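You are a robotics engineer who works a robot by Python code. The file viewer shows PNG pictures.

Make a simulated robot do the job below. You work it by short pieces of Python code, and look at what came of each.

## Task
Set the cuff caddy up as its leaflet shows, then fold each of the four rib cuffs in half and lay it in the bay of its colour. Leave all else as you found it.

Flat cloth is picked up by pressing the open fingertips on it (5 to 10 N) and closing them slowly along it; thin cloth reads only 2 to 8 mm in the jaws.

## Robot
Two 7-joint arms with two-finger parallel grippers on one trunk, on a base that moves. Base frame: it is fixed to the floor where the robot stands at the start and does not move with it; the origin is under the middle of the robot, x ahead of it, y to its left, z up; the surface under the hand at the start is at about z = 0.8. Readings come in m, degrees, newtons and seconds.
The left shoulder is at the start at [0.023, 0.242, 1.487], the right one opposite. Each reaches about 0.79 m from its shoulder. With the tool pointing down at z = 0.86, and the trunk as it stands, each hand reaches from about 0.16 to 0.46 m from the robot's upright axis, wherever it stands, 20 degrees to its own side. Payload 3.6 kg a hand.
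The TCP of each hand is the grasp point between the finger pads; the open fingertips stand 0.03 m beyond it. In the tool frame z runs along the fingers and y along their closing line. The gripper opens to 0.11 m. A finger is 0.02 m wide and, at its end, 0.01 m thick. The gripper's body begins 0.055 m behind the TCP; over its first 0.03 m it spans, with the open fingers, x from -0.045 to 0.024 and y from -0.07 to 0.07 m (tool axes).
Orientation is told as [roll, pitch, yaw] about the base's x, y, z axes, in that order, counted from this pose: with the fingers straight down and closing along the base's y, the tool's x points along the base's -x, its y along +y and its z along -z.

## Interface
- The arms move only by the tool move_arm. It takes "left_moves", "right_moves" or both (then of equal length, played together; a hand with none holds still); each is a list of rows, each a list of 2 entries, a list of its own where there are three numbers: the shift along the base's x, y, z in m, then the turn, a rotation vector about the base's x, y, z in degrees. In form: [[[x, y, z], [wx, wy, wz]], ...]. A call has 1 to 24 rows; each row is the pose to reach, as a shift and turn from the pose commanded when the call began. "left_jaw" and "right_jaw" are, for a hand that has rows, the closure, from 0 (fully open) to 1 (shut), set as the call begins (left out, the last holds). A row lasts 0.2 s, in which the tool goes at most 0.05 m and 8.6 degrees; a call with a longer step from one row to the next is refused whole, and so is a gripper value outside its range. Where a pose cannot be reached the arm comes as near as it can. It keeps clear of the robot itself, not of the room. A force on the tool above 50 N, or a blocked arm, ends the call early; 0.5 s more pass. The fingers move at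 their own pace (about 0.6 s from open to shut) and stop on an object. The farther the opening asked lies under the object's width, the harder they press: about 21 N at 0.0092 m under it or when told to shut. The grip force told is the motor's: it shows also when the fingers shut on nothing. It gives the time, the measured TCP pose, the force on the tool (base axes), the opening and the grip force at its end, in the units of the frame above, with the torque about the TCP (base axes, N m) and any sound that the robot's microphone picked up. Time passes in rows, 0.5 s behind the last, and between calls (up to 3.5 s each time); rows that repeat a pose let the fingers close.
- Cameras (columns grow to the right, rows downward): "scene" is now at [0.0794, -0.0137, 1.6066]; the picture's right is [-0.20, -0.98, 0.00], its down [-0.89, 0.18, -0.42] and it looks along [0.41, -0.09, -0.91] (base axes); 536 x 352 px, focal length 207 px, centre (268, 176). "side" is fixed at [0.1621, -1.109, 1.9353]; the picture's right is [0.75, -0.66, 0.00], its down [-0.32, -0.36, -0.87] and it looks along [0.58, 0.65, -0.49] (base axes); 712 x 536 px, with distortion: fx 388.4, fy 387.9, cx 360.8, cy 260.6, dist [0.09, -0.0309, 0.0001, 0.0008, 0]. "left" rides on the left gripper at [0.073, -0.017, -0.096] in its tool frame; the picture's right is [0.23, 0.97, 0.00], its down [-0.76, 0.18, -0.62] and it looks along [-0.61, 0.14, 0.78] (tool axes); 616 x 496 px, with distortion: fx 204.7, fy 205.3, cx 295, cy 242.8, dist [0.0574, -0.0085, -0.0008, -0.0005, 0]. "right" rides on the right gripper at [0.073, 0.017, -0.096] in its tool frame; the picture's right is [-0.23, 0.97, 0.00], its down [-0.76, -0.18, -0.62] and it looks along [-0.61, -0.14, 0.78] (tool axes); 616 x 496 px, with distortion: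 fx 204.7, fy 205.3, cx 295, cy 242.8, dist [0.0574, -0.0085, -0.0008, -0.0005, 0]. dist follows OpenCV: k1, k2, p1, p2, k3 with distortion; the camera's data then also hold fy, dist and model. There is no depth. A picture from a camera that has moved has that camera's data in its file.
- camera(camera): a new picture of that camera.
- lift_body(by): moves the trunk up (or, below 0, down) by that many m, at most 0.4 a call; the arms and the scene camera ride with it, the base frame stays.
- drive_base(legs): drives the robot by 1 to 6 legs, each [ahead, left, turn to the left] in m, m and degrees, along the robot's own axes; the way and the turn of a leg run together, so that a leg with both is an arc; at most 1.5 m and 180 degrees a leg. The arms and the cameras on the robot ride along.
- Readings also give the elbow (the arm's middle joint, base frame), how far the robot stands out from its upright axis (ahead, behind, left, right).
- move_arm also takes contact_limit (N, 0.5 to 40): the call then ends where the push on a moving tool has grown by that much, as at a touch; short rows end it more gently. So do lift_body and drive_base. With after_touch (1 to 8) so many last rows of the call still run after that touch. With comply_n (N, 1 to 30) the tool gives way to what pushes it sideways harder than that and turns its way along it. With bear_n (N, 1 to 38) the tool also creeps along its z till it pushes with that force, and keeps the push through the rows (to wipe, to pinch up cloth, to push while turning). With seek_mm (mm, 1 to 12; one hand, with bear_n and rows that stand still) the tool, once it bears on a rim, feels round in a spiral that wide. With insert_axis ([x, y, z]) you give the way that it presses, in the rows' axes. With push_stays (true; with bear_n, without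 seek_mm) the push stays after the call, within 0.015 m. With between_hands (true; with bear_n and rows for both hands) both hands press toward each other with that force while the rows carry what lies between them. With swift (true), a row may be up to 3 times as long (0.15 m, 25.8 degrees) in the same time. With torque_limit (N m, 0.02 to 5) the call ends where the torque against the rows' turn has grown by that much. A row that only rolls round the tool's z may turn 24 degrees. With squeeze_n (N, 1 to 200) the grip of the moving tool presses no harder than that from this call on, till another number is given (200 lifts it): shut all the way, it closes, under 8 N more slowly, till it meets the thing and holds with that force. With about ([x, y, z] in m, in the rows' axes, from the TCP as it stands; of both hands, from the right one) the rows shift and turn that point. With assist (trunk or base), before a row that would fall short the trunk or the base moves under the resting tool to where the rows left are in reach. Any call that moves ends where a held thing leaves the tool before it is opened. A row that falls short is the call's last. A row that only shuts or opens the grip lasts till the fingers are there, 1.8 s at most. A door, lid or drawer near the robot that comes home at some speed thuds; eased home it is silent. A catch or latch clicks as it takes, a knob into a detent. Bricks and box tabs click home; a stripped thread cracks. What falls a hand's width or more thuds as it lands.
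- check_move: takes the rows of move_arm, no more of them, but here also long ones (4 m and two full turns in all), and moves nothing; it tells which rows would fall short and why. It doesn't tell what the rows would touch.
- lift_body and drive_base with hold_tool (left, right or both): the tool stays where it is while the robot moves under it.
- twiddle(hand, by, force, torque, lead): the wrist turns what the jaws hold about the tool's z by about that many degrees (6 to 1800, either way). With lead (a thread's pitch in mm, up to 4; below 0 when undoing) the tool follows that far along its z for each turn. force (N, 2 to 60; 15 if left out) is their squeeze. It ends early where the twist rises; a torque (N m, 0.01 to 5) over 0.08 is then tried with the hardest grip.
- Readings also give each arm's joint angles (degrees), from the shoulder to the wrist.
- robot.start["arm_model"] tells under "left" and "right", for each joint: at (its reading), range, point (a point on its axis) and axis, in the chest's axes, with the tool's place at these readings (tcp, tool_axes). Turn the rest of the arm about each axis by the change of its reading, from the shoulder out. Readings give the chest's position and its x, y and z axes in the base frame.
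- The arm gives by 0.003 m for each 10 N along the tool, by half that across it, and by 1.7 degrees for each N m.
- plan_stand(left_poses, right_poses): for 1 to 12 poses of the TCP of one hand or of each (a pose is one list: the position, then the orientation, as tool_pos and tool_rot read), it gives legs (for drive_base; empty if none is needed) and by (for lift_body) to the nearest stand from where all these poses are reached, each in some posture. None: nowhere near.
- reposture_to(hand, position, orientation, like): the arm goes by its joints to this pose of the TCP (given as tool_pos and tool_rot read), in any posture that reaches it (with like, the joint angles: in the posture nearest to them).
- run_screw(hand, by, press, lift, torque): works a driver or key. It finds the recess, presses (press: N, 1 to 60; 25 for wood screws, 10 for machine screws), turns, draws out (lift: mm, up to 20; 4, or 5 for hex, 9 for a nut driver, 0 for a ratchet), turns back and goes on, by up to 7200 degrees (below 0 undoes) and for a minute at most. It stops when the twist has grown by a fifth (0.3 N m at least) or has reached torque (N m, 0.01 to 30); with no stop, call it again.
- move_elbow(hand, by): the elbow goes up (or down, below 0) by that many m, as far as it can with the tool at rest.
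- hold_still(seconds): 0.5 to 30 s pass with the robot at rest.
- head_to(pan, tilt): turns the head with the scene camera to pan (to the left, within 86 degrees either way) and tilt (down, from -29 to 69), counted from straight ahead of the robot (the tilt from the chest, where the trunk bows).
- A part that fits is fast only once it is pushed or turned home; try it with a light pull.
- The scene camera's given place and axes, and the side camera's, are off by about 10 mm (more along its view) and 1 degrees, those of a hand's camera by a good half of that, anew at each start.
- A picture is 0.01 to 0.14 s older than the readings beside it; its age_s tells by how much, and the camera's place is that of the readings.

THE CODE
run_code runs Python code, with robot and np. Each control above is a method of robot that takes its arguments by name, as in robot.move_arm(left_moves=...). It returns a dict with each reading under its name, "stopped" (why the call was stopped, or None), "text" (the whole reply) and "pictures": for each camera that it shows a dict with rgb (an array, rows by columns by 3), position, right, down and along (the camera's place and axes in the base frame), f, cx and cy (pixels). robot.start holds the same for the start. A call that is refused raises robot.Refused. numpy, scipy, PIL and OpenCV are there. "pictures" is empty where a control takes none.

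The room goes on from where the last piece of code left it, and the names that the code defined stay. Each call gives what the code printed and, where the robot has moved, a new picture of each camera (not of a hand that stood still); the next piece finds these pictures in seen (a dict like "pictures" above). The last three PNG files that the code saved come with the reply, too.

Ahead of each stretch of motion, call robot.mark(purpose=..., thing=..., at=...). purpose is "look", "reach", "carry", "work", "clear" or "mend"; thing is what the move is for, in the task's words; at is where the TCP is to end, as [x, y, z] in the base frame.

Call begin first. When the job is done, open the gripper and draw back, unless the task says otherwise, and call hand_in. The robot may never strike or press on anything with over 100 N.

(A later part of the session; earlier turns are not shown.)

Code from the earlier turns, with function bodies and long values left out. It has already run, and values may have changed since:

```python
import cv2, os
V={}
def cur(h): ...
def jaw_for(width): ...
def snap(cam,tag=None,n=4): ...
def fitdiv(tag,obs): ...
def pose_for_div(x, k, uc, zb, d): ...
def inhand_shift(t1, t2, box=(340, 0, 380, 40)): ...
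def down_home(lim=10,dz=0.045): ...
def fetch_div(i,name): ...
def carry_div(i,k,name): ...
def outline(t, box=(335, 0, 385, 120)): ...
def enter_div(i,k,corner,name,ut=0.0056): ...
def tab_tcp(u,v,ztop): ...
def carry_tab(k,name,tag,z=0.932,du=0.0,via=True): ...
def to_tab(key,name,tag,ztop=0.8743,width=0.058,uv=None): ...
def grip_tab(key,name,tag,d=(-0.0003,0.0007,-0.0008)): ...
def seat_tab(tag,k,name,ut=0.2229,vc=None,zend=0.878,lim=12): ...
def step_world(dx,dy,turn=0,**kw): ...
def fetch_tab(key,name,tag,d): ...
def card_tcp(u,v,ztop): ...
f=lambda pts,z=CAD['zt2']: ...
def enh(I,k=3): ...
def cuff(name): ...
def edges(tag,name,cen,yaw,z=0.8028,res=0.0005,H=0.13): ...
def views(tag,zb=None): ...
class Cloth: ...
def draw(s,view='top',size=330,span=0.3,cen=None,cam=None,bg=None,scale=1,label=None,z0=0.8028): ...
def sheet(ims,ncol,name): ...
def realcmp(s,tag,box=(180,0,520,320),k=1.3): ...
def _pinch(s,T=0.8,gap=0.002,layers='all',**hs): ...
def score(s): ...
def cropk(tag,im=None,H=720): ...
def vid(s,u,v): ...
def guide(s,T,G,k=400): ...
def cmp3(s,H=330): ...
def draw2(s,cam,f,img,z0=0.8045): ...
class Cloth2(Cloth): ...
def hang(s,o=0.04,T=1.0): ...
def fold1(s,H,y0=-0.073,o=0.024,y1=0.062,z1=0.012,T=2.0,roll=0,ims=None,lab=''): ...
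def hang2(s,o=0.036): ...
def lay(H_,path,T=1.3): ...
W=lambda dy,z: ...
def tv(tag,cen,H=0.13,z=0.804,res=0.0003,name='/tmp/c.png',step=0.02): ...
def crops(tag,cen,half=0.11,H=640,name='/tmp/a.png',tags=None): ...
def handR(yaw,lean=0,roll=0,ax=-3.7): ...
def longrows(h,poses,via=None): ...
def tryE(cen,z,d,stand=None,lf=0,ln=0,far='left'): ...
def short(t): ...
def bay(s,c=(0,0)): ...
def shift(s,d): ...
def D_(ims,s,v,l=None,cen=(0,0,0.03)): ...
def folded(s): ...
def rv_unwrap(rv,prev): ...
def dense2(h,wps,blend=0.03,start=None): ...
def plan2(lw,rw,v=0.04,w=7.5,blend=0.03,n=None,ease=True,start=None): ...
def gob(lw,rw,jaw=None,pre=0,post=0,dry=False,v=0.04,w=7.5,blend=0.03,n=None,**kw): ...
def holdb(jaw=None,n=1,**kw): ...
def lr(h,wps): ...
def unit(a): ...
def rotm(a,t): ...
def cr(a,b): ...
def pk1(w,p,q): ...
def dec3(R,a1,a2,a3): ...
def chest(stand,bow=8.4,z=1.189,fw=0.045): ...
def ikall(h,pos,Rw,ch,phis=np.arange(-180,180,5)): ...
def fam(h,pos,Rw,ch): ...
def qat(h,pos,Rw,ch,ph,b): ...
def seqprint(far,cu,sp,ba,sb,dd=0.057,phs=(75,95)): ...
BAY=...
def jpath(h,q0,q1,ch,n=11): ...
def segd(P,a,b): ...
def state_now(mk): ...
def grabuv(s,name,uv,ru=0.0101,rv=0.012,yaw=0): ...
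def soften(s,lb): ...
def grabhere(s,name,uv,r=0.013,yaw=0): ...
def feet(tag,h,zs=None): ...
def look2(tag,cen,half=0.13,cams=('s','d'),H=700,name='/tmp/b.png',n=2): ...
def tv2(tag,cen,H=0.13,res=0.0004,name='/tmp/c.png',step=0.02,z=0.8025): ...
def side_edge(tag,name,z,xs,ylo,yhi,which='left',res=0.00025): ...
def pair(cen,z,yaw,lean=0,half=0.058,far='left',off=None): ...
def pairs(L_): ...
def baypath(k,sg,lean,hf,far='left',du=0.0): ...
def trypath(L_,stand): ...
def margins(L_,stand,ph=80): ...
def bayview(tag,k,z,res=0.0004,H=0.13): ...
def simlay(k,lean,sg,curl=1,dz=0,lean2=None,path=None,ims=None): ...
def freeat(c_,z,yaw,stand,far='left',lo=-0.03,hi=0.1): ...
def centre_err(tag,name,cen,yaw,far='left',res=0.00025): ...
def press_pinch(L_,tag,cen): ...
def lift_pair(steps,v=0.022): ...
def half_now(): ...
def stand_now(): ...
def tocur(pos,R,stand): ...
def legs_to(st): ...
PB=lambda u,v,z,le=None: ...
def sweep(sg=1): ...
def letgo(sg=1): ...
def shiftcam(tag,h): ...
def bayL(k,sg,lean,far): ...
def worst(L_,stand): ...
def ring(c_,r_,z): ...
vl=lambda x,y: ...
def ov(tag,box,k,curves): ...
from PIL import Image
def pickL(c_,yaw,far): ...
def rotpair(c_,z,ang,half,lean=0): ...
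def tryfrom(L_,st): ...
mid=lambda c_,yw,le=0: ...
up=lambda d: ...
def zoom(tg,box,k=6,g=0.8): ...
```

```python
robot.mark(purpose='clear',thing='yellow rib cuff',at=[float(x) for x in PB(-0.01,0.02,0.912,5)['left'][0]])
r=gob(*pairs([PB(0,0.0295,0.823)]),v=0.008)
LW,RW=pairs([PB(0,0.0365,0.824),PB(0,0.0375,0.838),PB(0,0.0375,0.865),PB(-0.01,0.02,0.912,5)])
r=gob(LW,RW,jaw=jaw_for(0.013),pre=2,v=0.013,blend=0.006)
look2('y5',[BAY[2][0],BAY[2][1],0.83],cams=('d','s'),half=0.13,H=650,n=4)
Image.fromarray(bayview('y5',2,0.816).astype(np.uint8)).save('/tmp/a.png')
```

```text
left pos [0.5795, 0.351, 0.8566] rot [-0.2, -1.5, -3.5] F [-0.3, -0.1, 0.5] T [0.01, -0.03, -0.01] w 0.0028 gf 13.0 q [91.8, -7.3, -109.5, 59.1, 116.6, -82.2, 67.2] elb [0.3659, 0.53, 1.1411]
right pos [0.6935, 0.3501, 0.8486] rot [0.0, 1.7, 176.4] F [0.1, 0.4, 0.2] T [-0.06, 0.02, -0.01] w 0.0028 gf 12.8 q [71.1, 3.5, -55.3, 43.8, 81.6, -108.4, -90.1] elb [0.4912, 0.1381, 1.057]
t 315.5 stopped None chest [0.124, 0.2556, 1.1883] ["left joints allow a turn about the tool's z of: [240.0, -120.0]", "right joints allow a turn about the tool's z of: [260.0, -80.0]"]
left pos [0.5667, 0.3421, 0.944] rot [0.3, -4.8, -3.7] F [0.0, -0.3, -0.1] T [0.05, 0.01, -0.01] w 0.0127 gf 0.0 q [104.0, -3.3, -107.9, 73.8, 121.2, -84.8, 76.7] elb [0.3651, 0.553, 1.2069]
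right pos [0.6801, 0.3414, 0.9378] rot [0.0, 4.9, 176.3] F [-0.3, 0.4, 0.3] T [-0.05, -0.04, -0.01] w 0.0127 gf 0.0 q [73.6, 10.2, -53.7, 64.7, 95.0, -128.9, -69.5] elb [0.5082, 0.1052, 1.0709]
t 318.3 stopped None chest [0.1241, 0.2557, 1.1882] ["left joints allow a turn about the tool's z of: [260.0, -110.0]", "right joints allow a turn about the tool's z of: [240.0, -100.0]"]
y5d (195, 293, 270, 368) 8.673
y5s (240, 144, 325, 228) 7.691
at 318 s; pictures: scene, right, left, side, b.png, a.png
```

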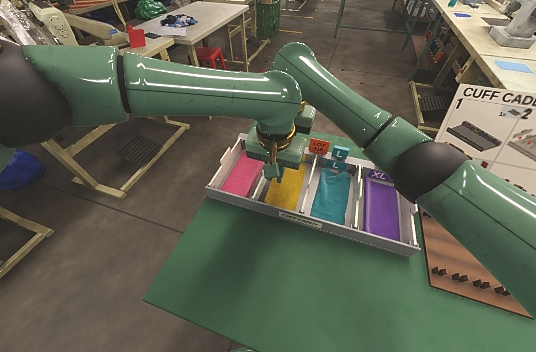

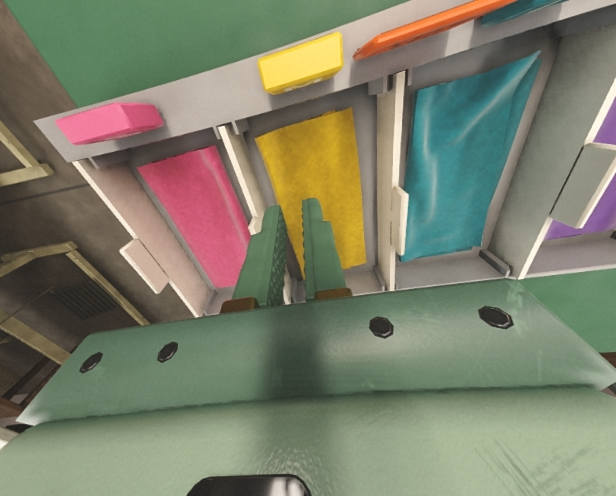

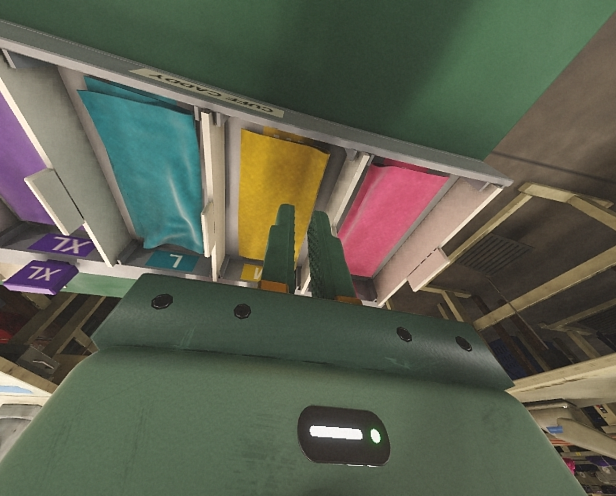

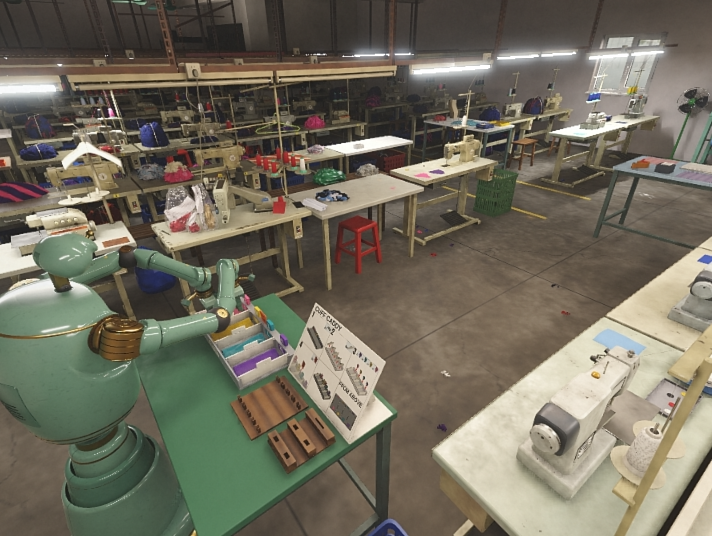

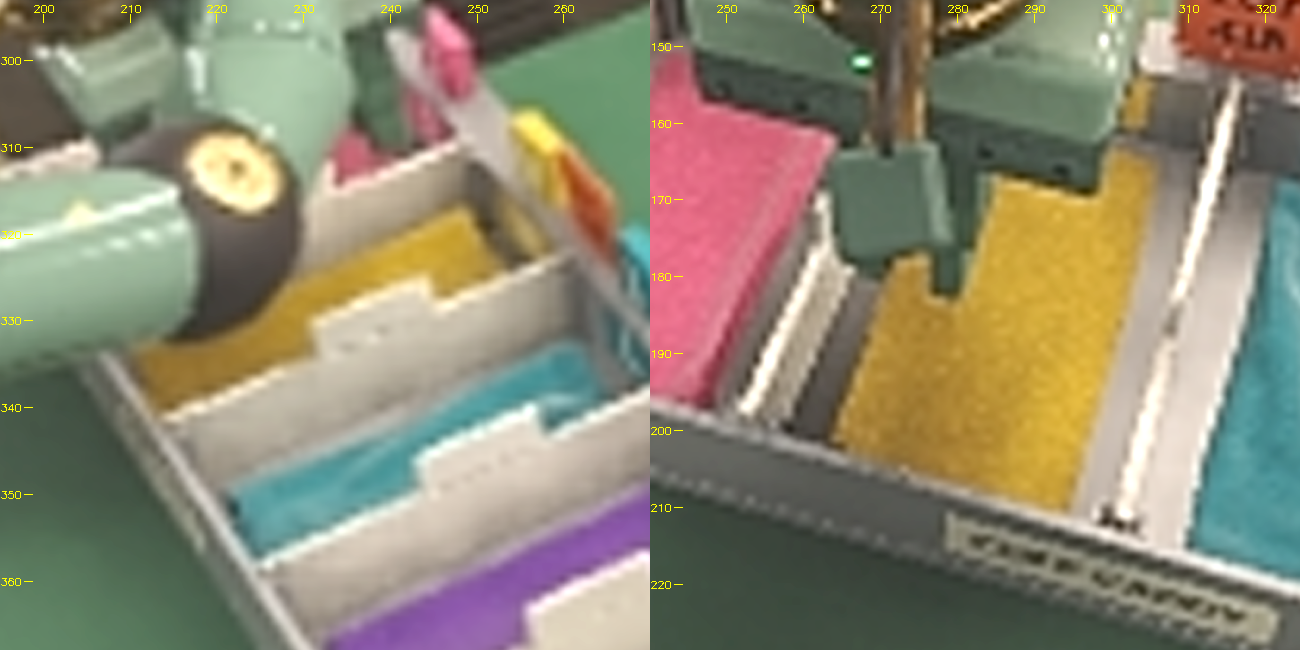

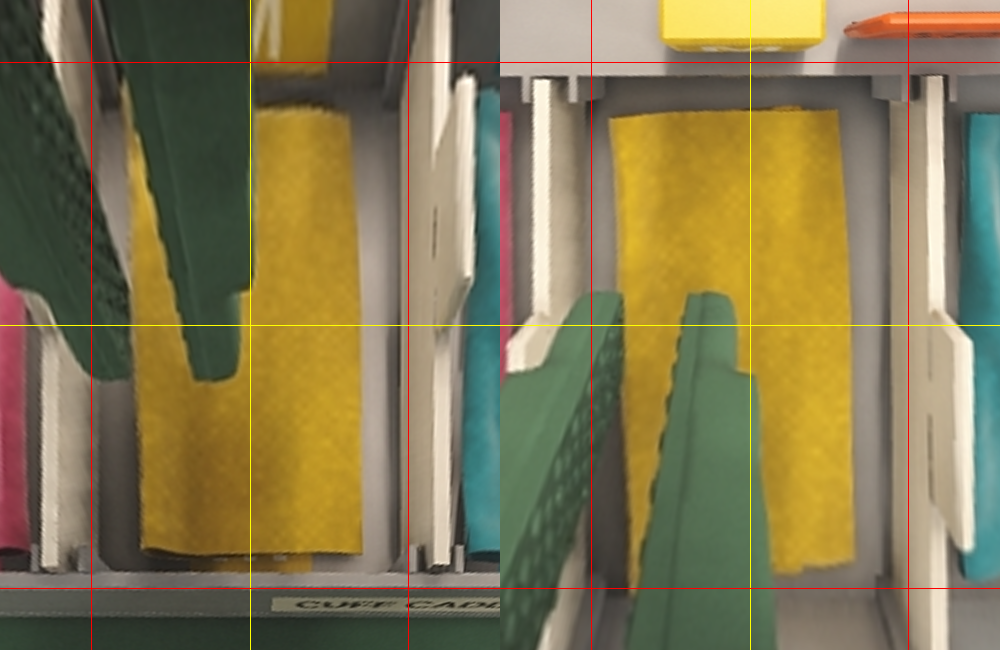

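```python
Image.fromarray(np.vstack([bayview('y2',1,0.816),bayview('y5',1,0.816)]).astype(np.uint8)).save('/tmp/a.png')
Image.fromarray(np.hstack([zoom('y2r',(325,80,475,290),5),zoom('y2',(135,80,285,290),5,0.7)])).save('/tmp/b.png')
Image.fromarray(np.hstack([zoom('y5r',(395,40,555,275),5),zoom('y5',(60,55,220,290),5,0.7)])).save('/tmp/c.png')
```

```text
at 318 s; pictures: a.png, b.png, c.png
```

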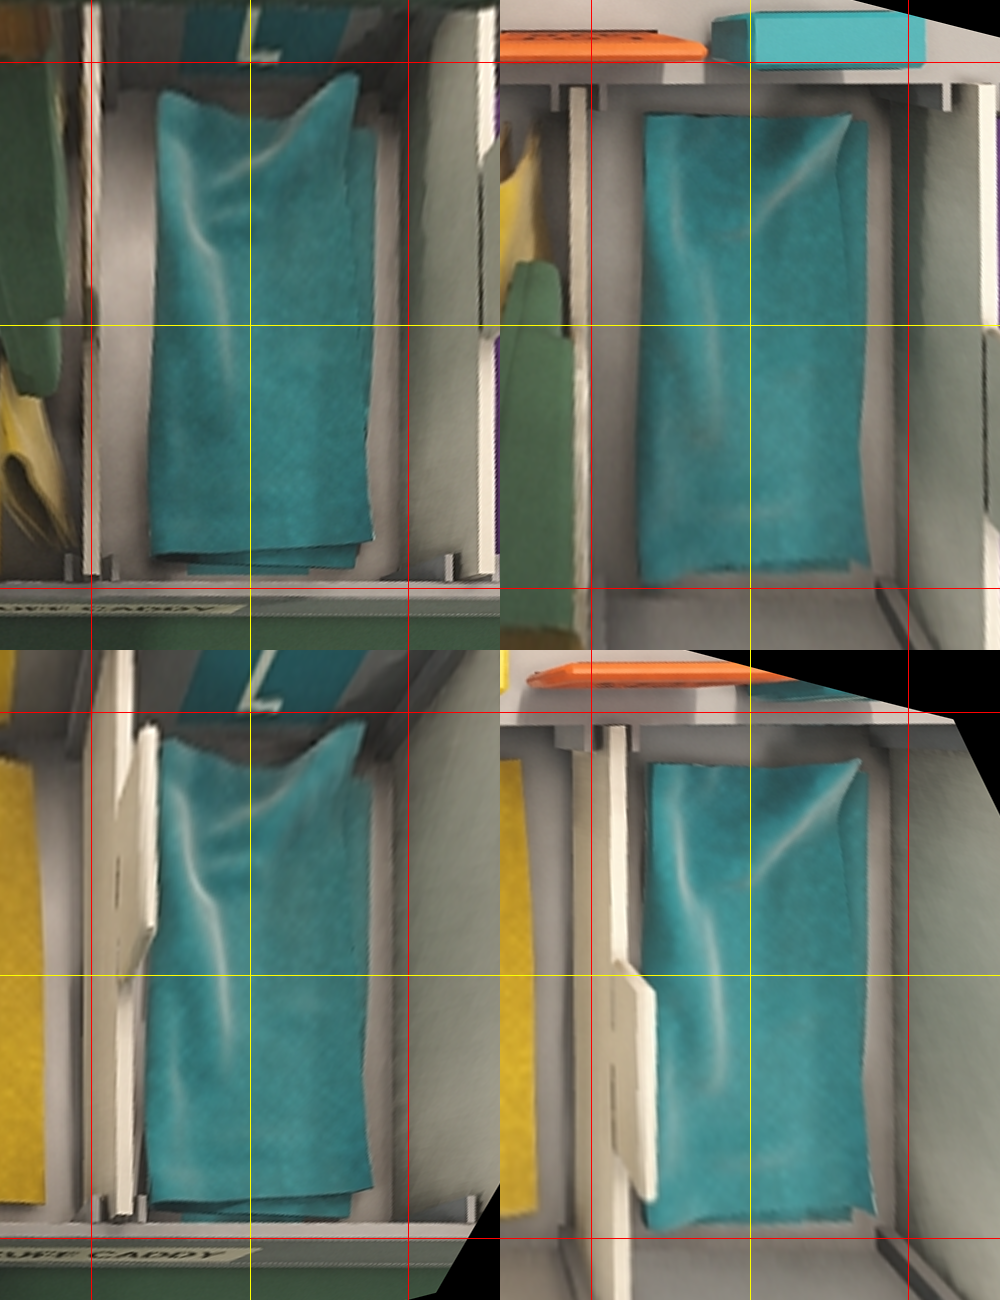

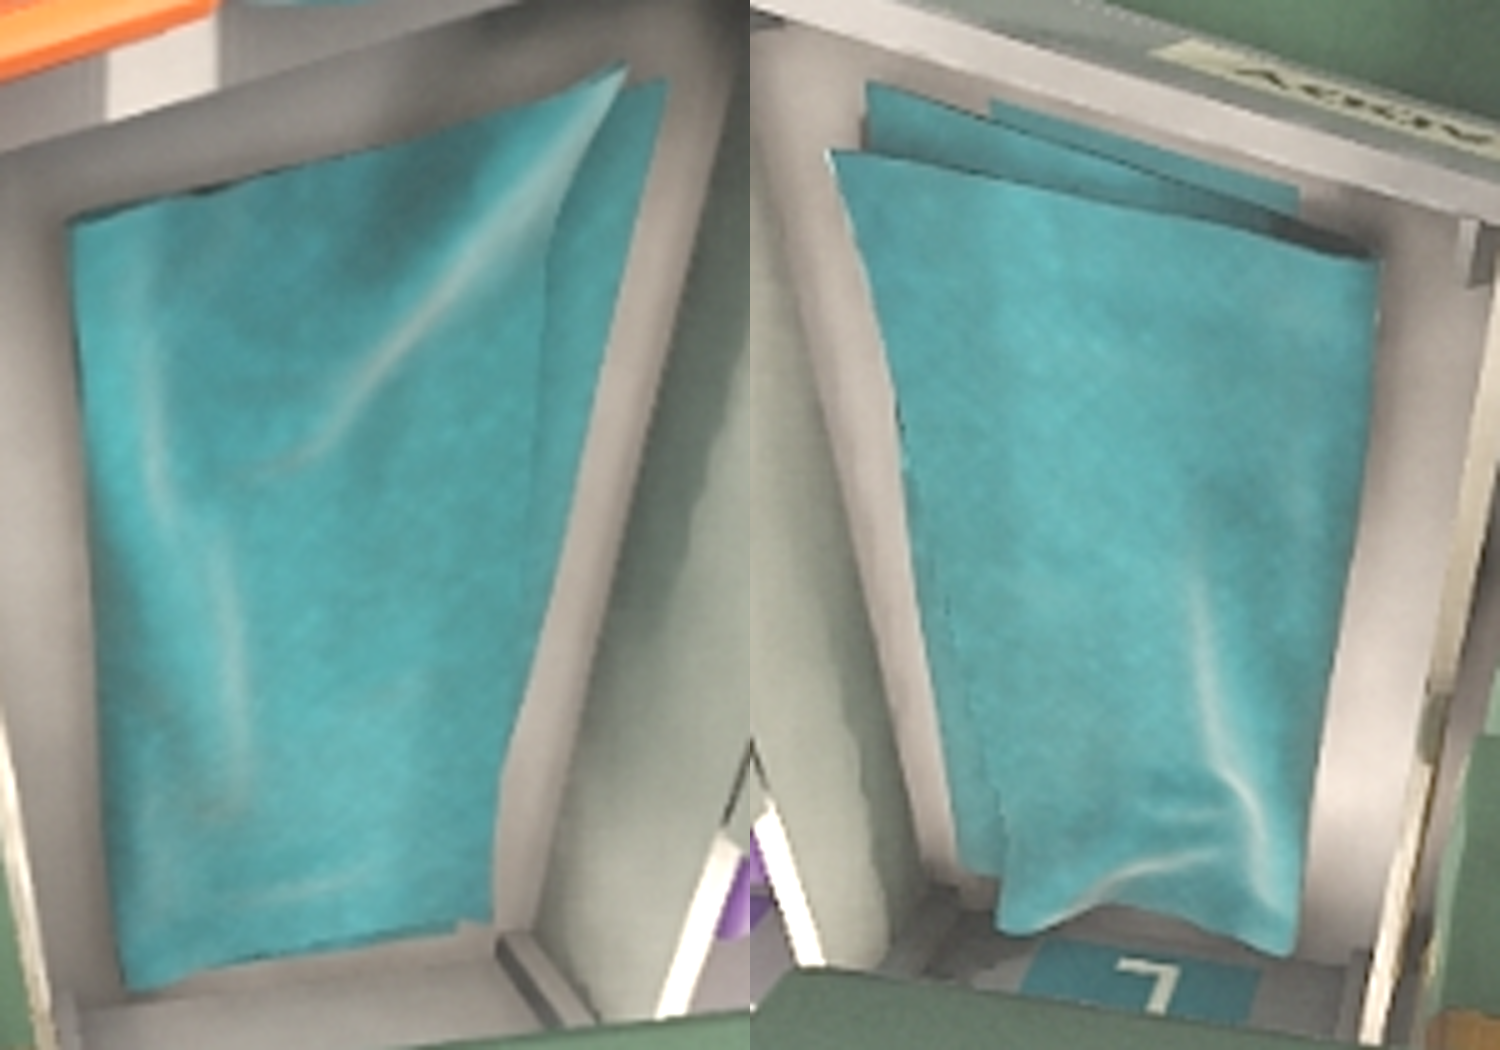

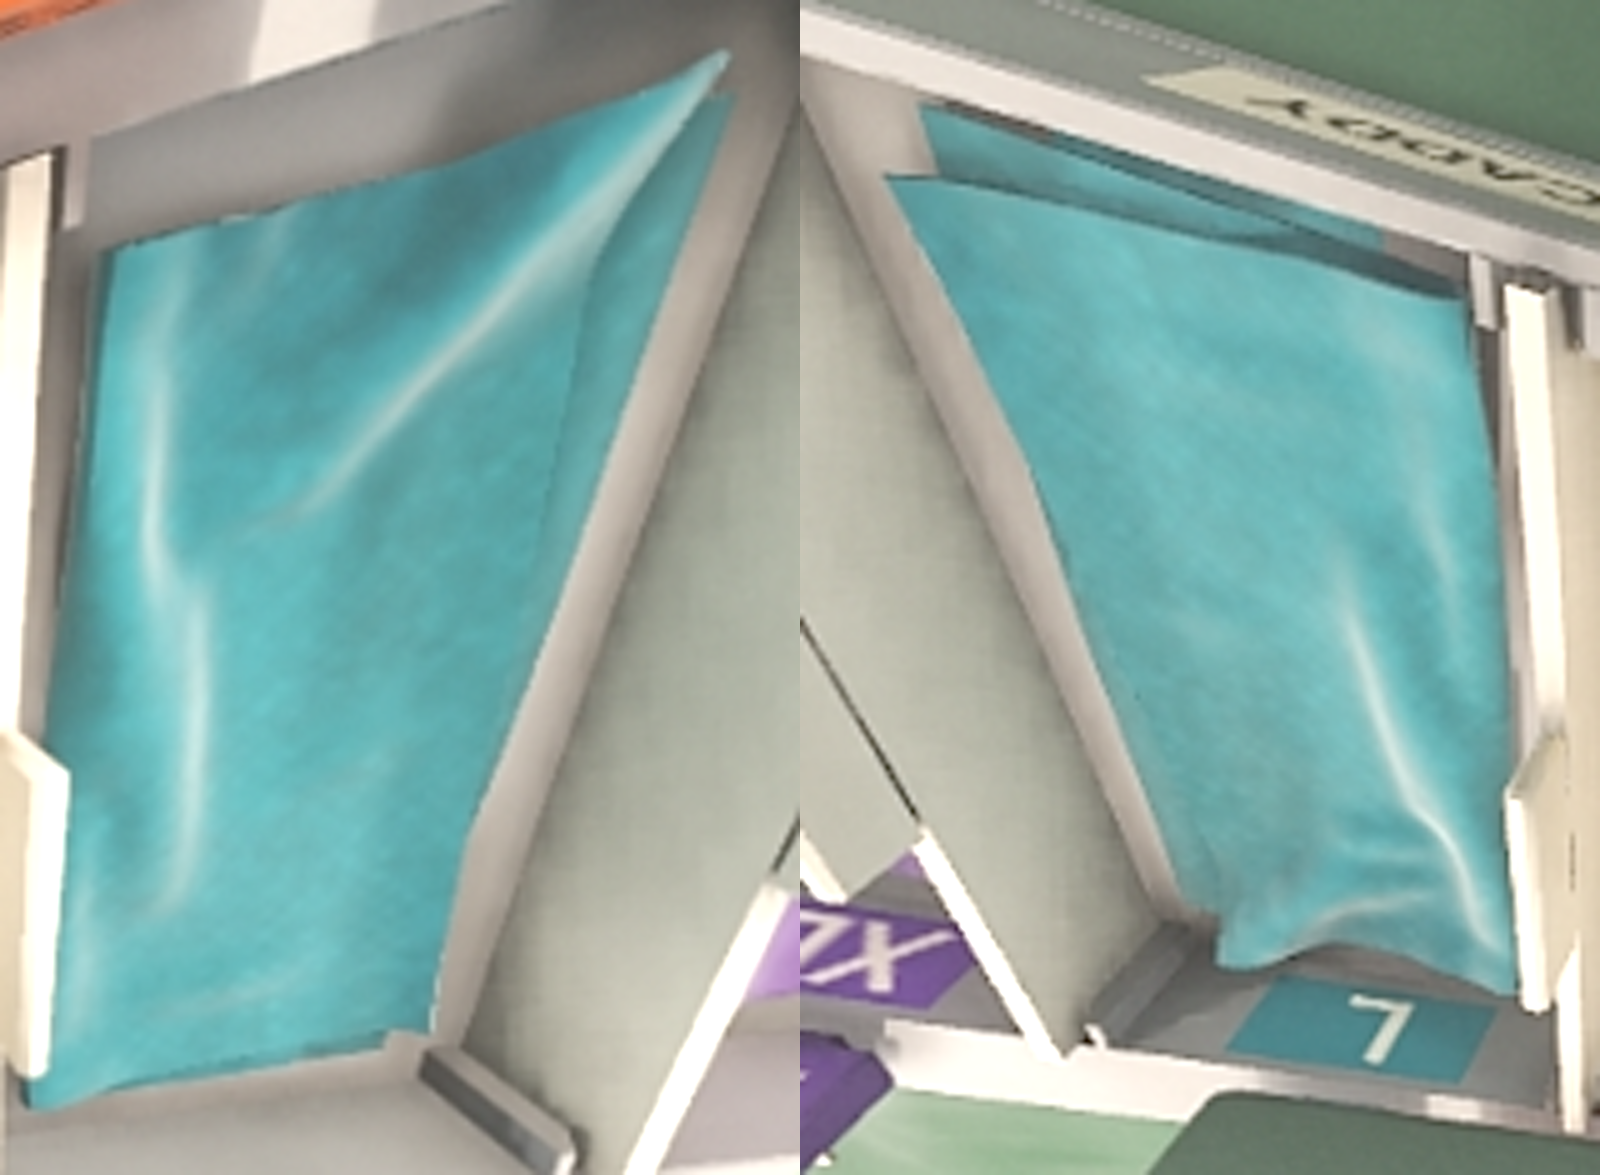

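```python
pl,Rl=cur('left'); pr,Rr_=cur('right')
LW=[(pl+[-0.04,0.02,0.035],None),(np.array([0.42,0.50,1.03]),handR(0))]
RW=[(pr+[-0.03,-0.02,0.035],None),(np.array([0.47,0.11,1.03]),handR(165))]
a=gob(LW,RW,v=0.04,dry=True)
robot.mark(purpose='clear',thing='cuff caddy',at=[0.42,0.50,1.03])
r=gob(LW,RW,jaw=0.0,v=0.04)
look2('z0',[0.635,0.255,0.84],cams=('d','s'),half=0.3,H=900,n=5)
```

```text
10 every row is in reach
left pos [0.4191, 0.5, 1.0306] rot [0.2, -0.2, 0.0] F [0.2, -0.9, 0.1] T [0.12, 0.03, -0.02] w 0.1097 gf 0.1 q [122.1, 34.6, -110.5, 117.8, 130.8, -90.1, 84.5] elb [0.2441, 0.7211, 1.2859]
right pos [0.4706, 0.1102, 1.0299] rot [0.0, 0.1, 165.0] F [0.5, 0.2, 0.4] T [-0.02, 0.06, 0.0] w 0.1097 gf 0.1 q [80.5, 65.7, -61.6, 140.6, 141.4, -129.7, -24.6] elb [0.458, -0.1709, 1.1521]
t 320.8 stopped None chest [0.124, 0.2557, 1.1883] ["left joints allow a turn about the tool's z of: [300.0, -120.0]", "right joints allow a turn about the tool's z of: [210.0, -170.0]"]
z0d (147, 257, 325, 435) 5.054
z0s (183, 111, 416, 343) 3.868
at 321 s; pictures: scene, right, left, side, b.png
```

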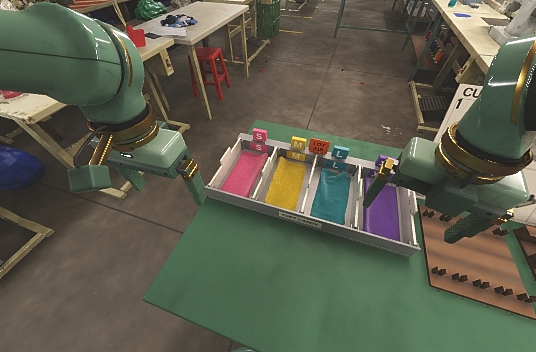

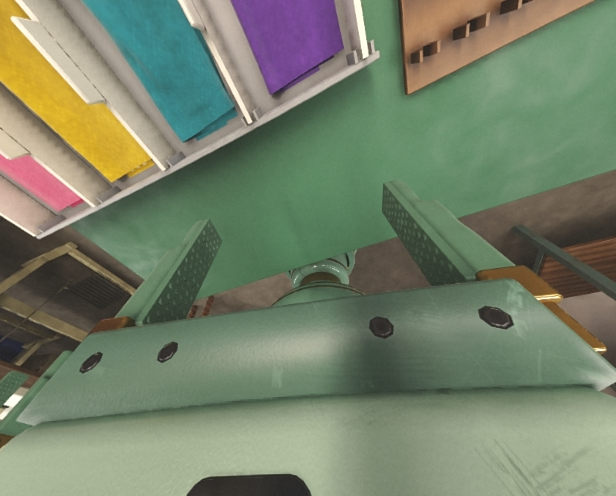

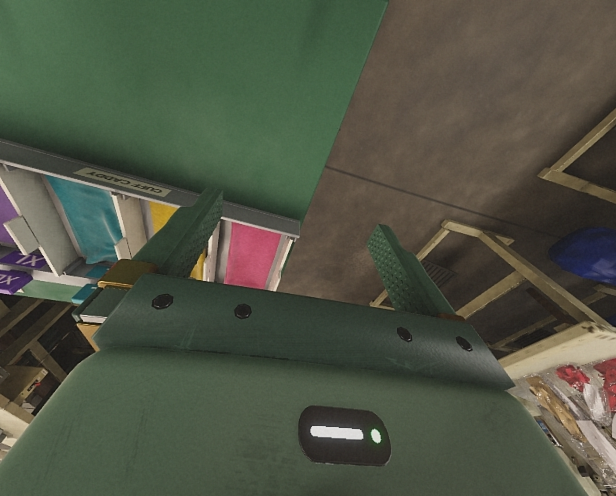

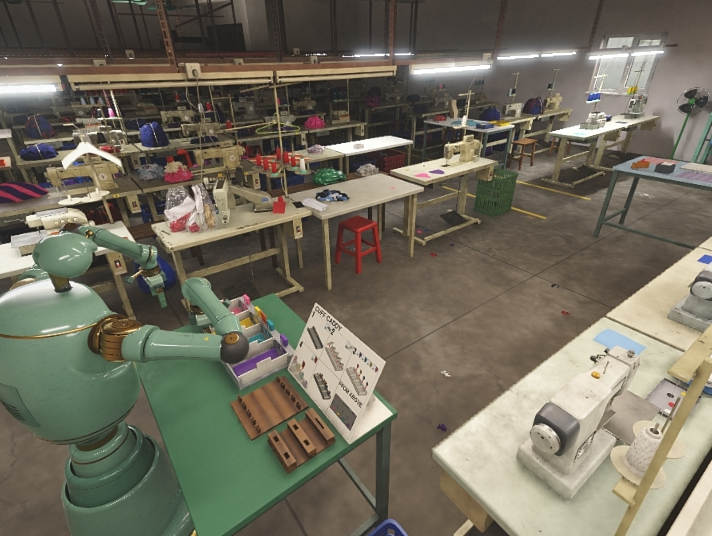

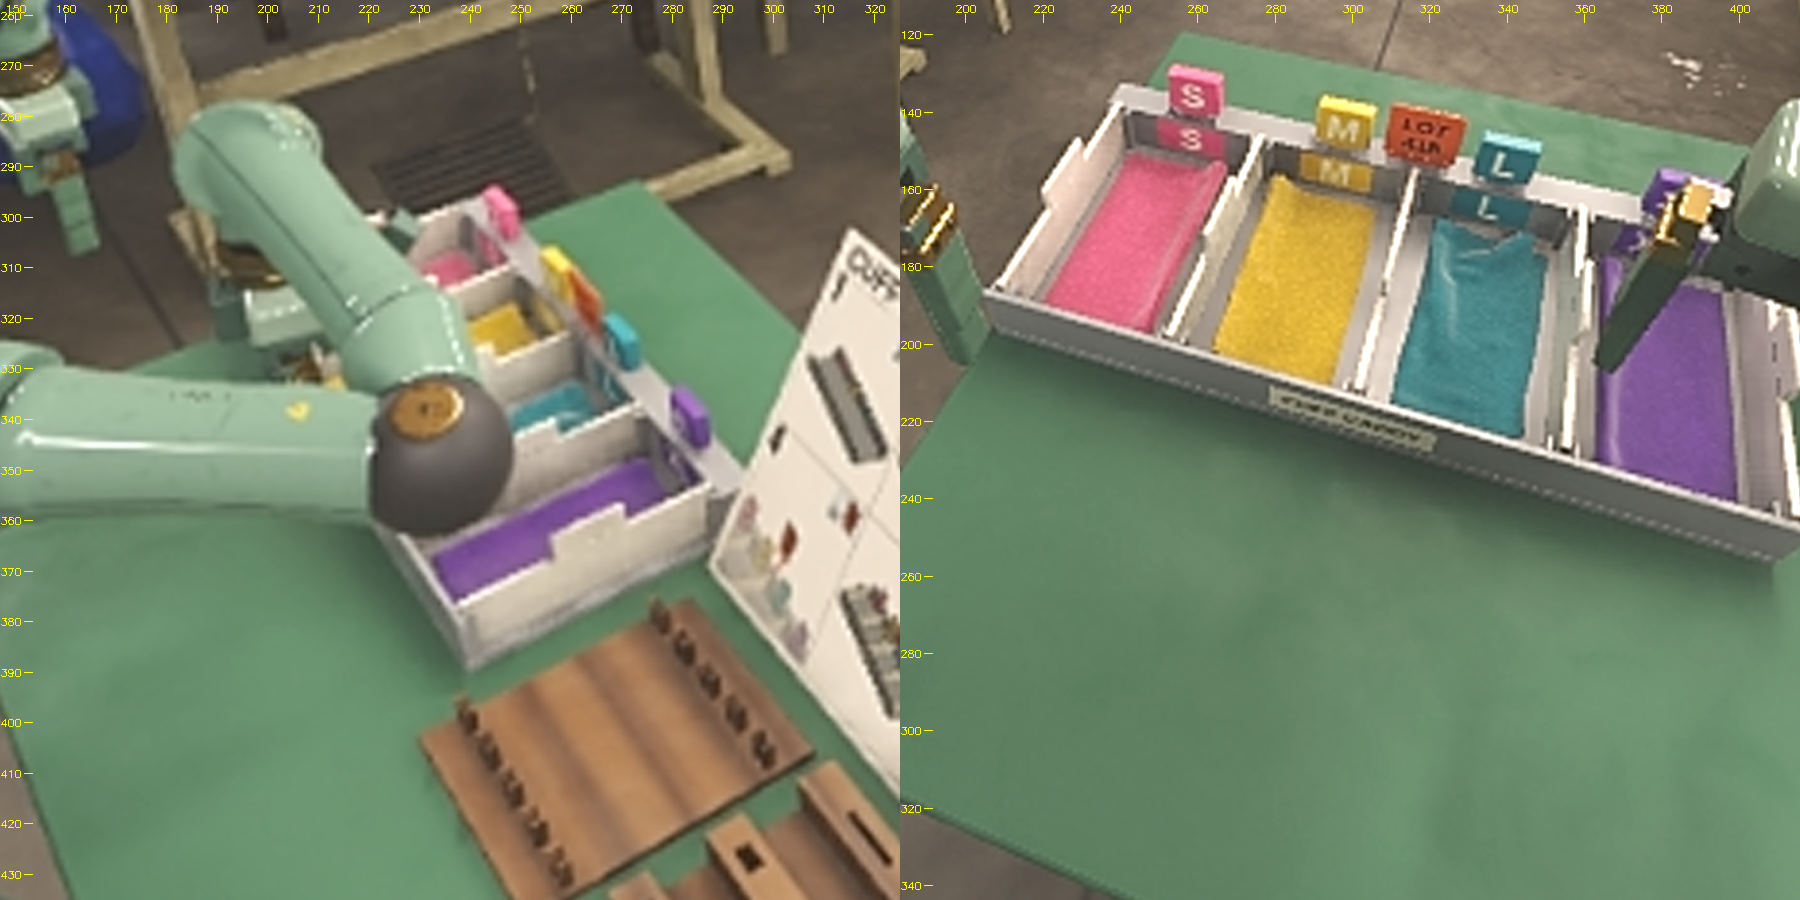

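```python
a0=robot.start['pictures']['side']['rgb'].astype(np.uint8); a1=V['z0d']['rgb'].astype(np.uint8)
bx=(130,280,410,536); f=lambda a:cv2.resize(a[bx[1]:bx[3],bx[0]:bx[2]],None,fx=3,fy=3,interpolation=cv2.INTER_CUBIC)
Image.fromarray(np.hstack([f(a0),f(a1)])).save('/tmp/a.png')
Image.fromarray(cv2.resize(((a0.astype(int)+a1)//2).astype(np.uint8)[bx[1]:bx[3],bx[0]:bx[2]],None,fx=4,fy=4,interpolation=cv2.INTER_CUBIC)).save('/tmp/b.png')
```

```text
at 321 s; pictures: a.png, b.png
```

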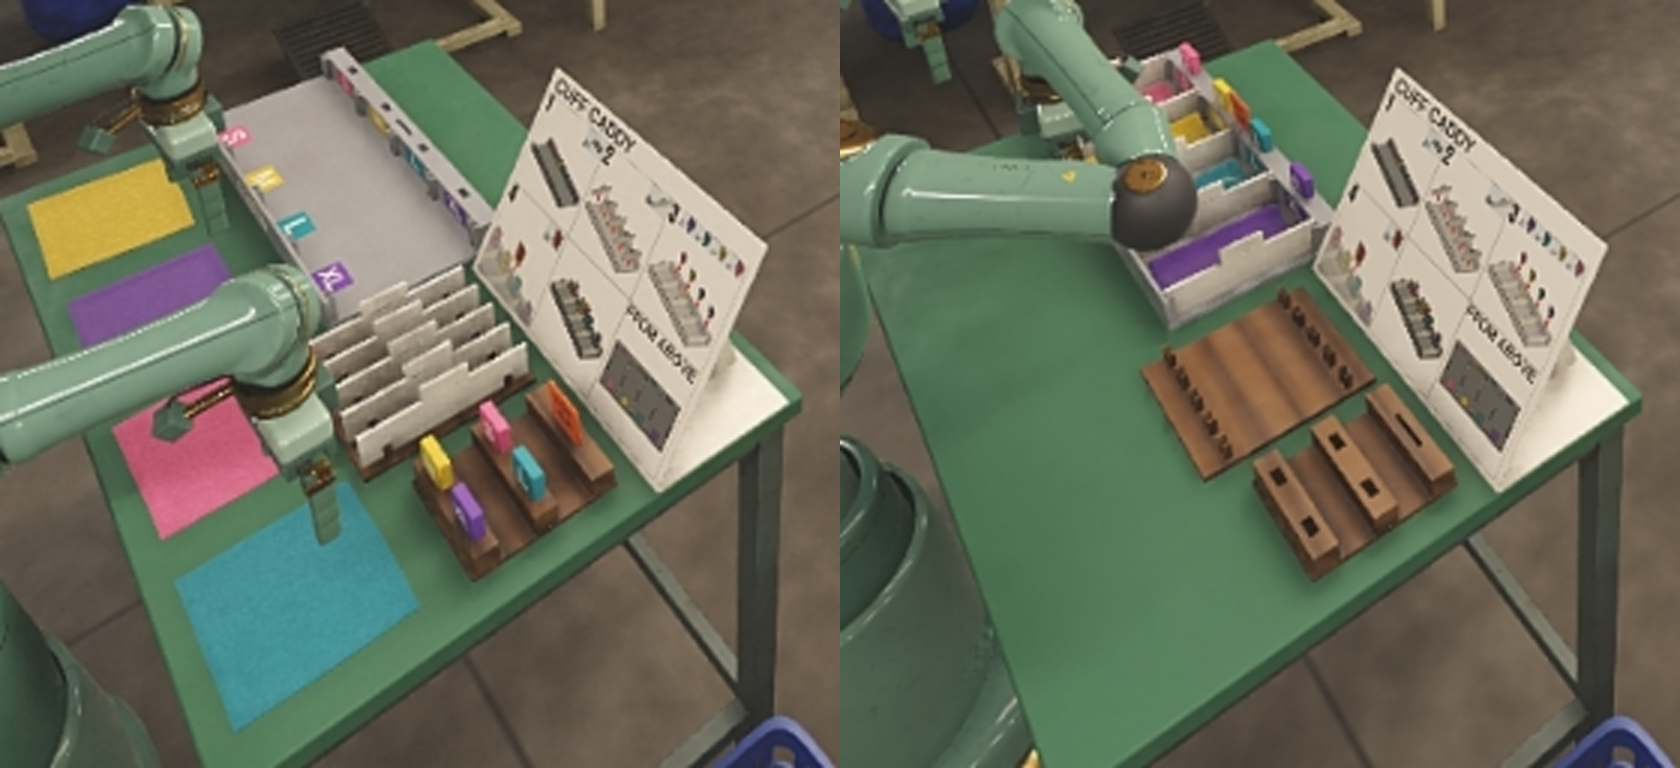

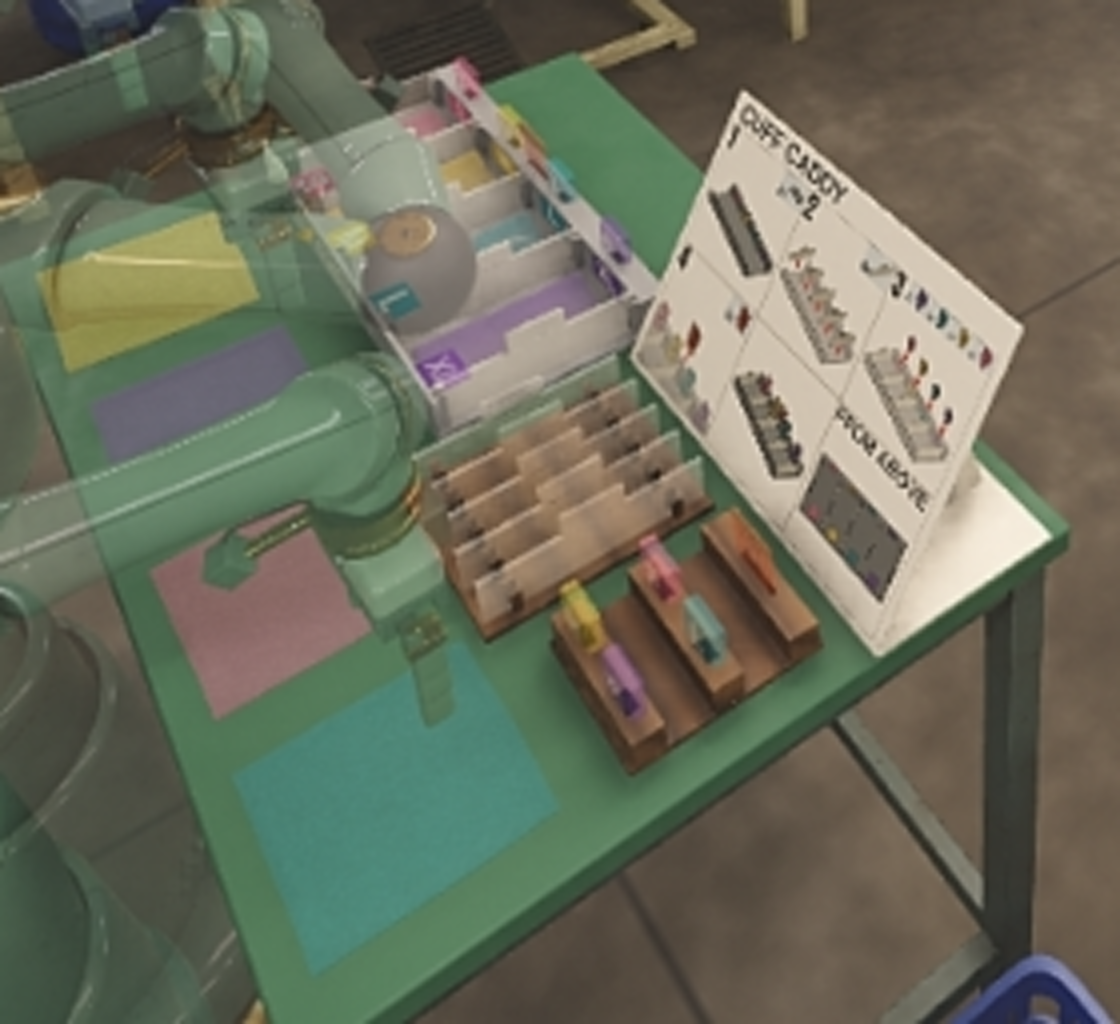

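Request:
hand_in()

```text
Handed in.
```

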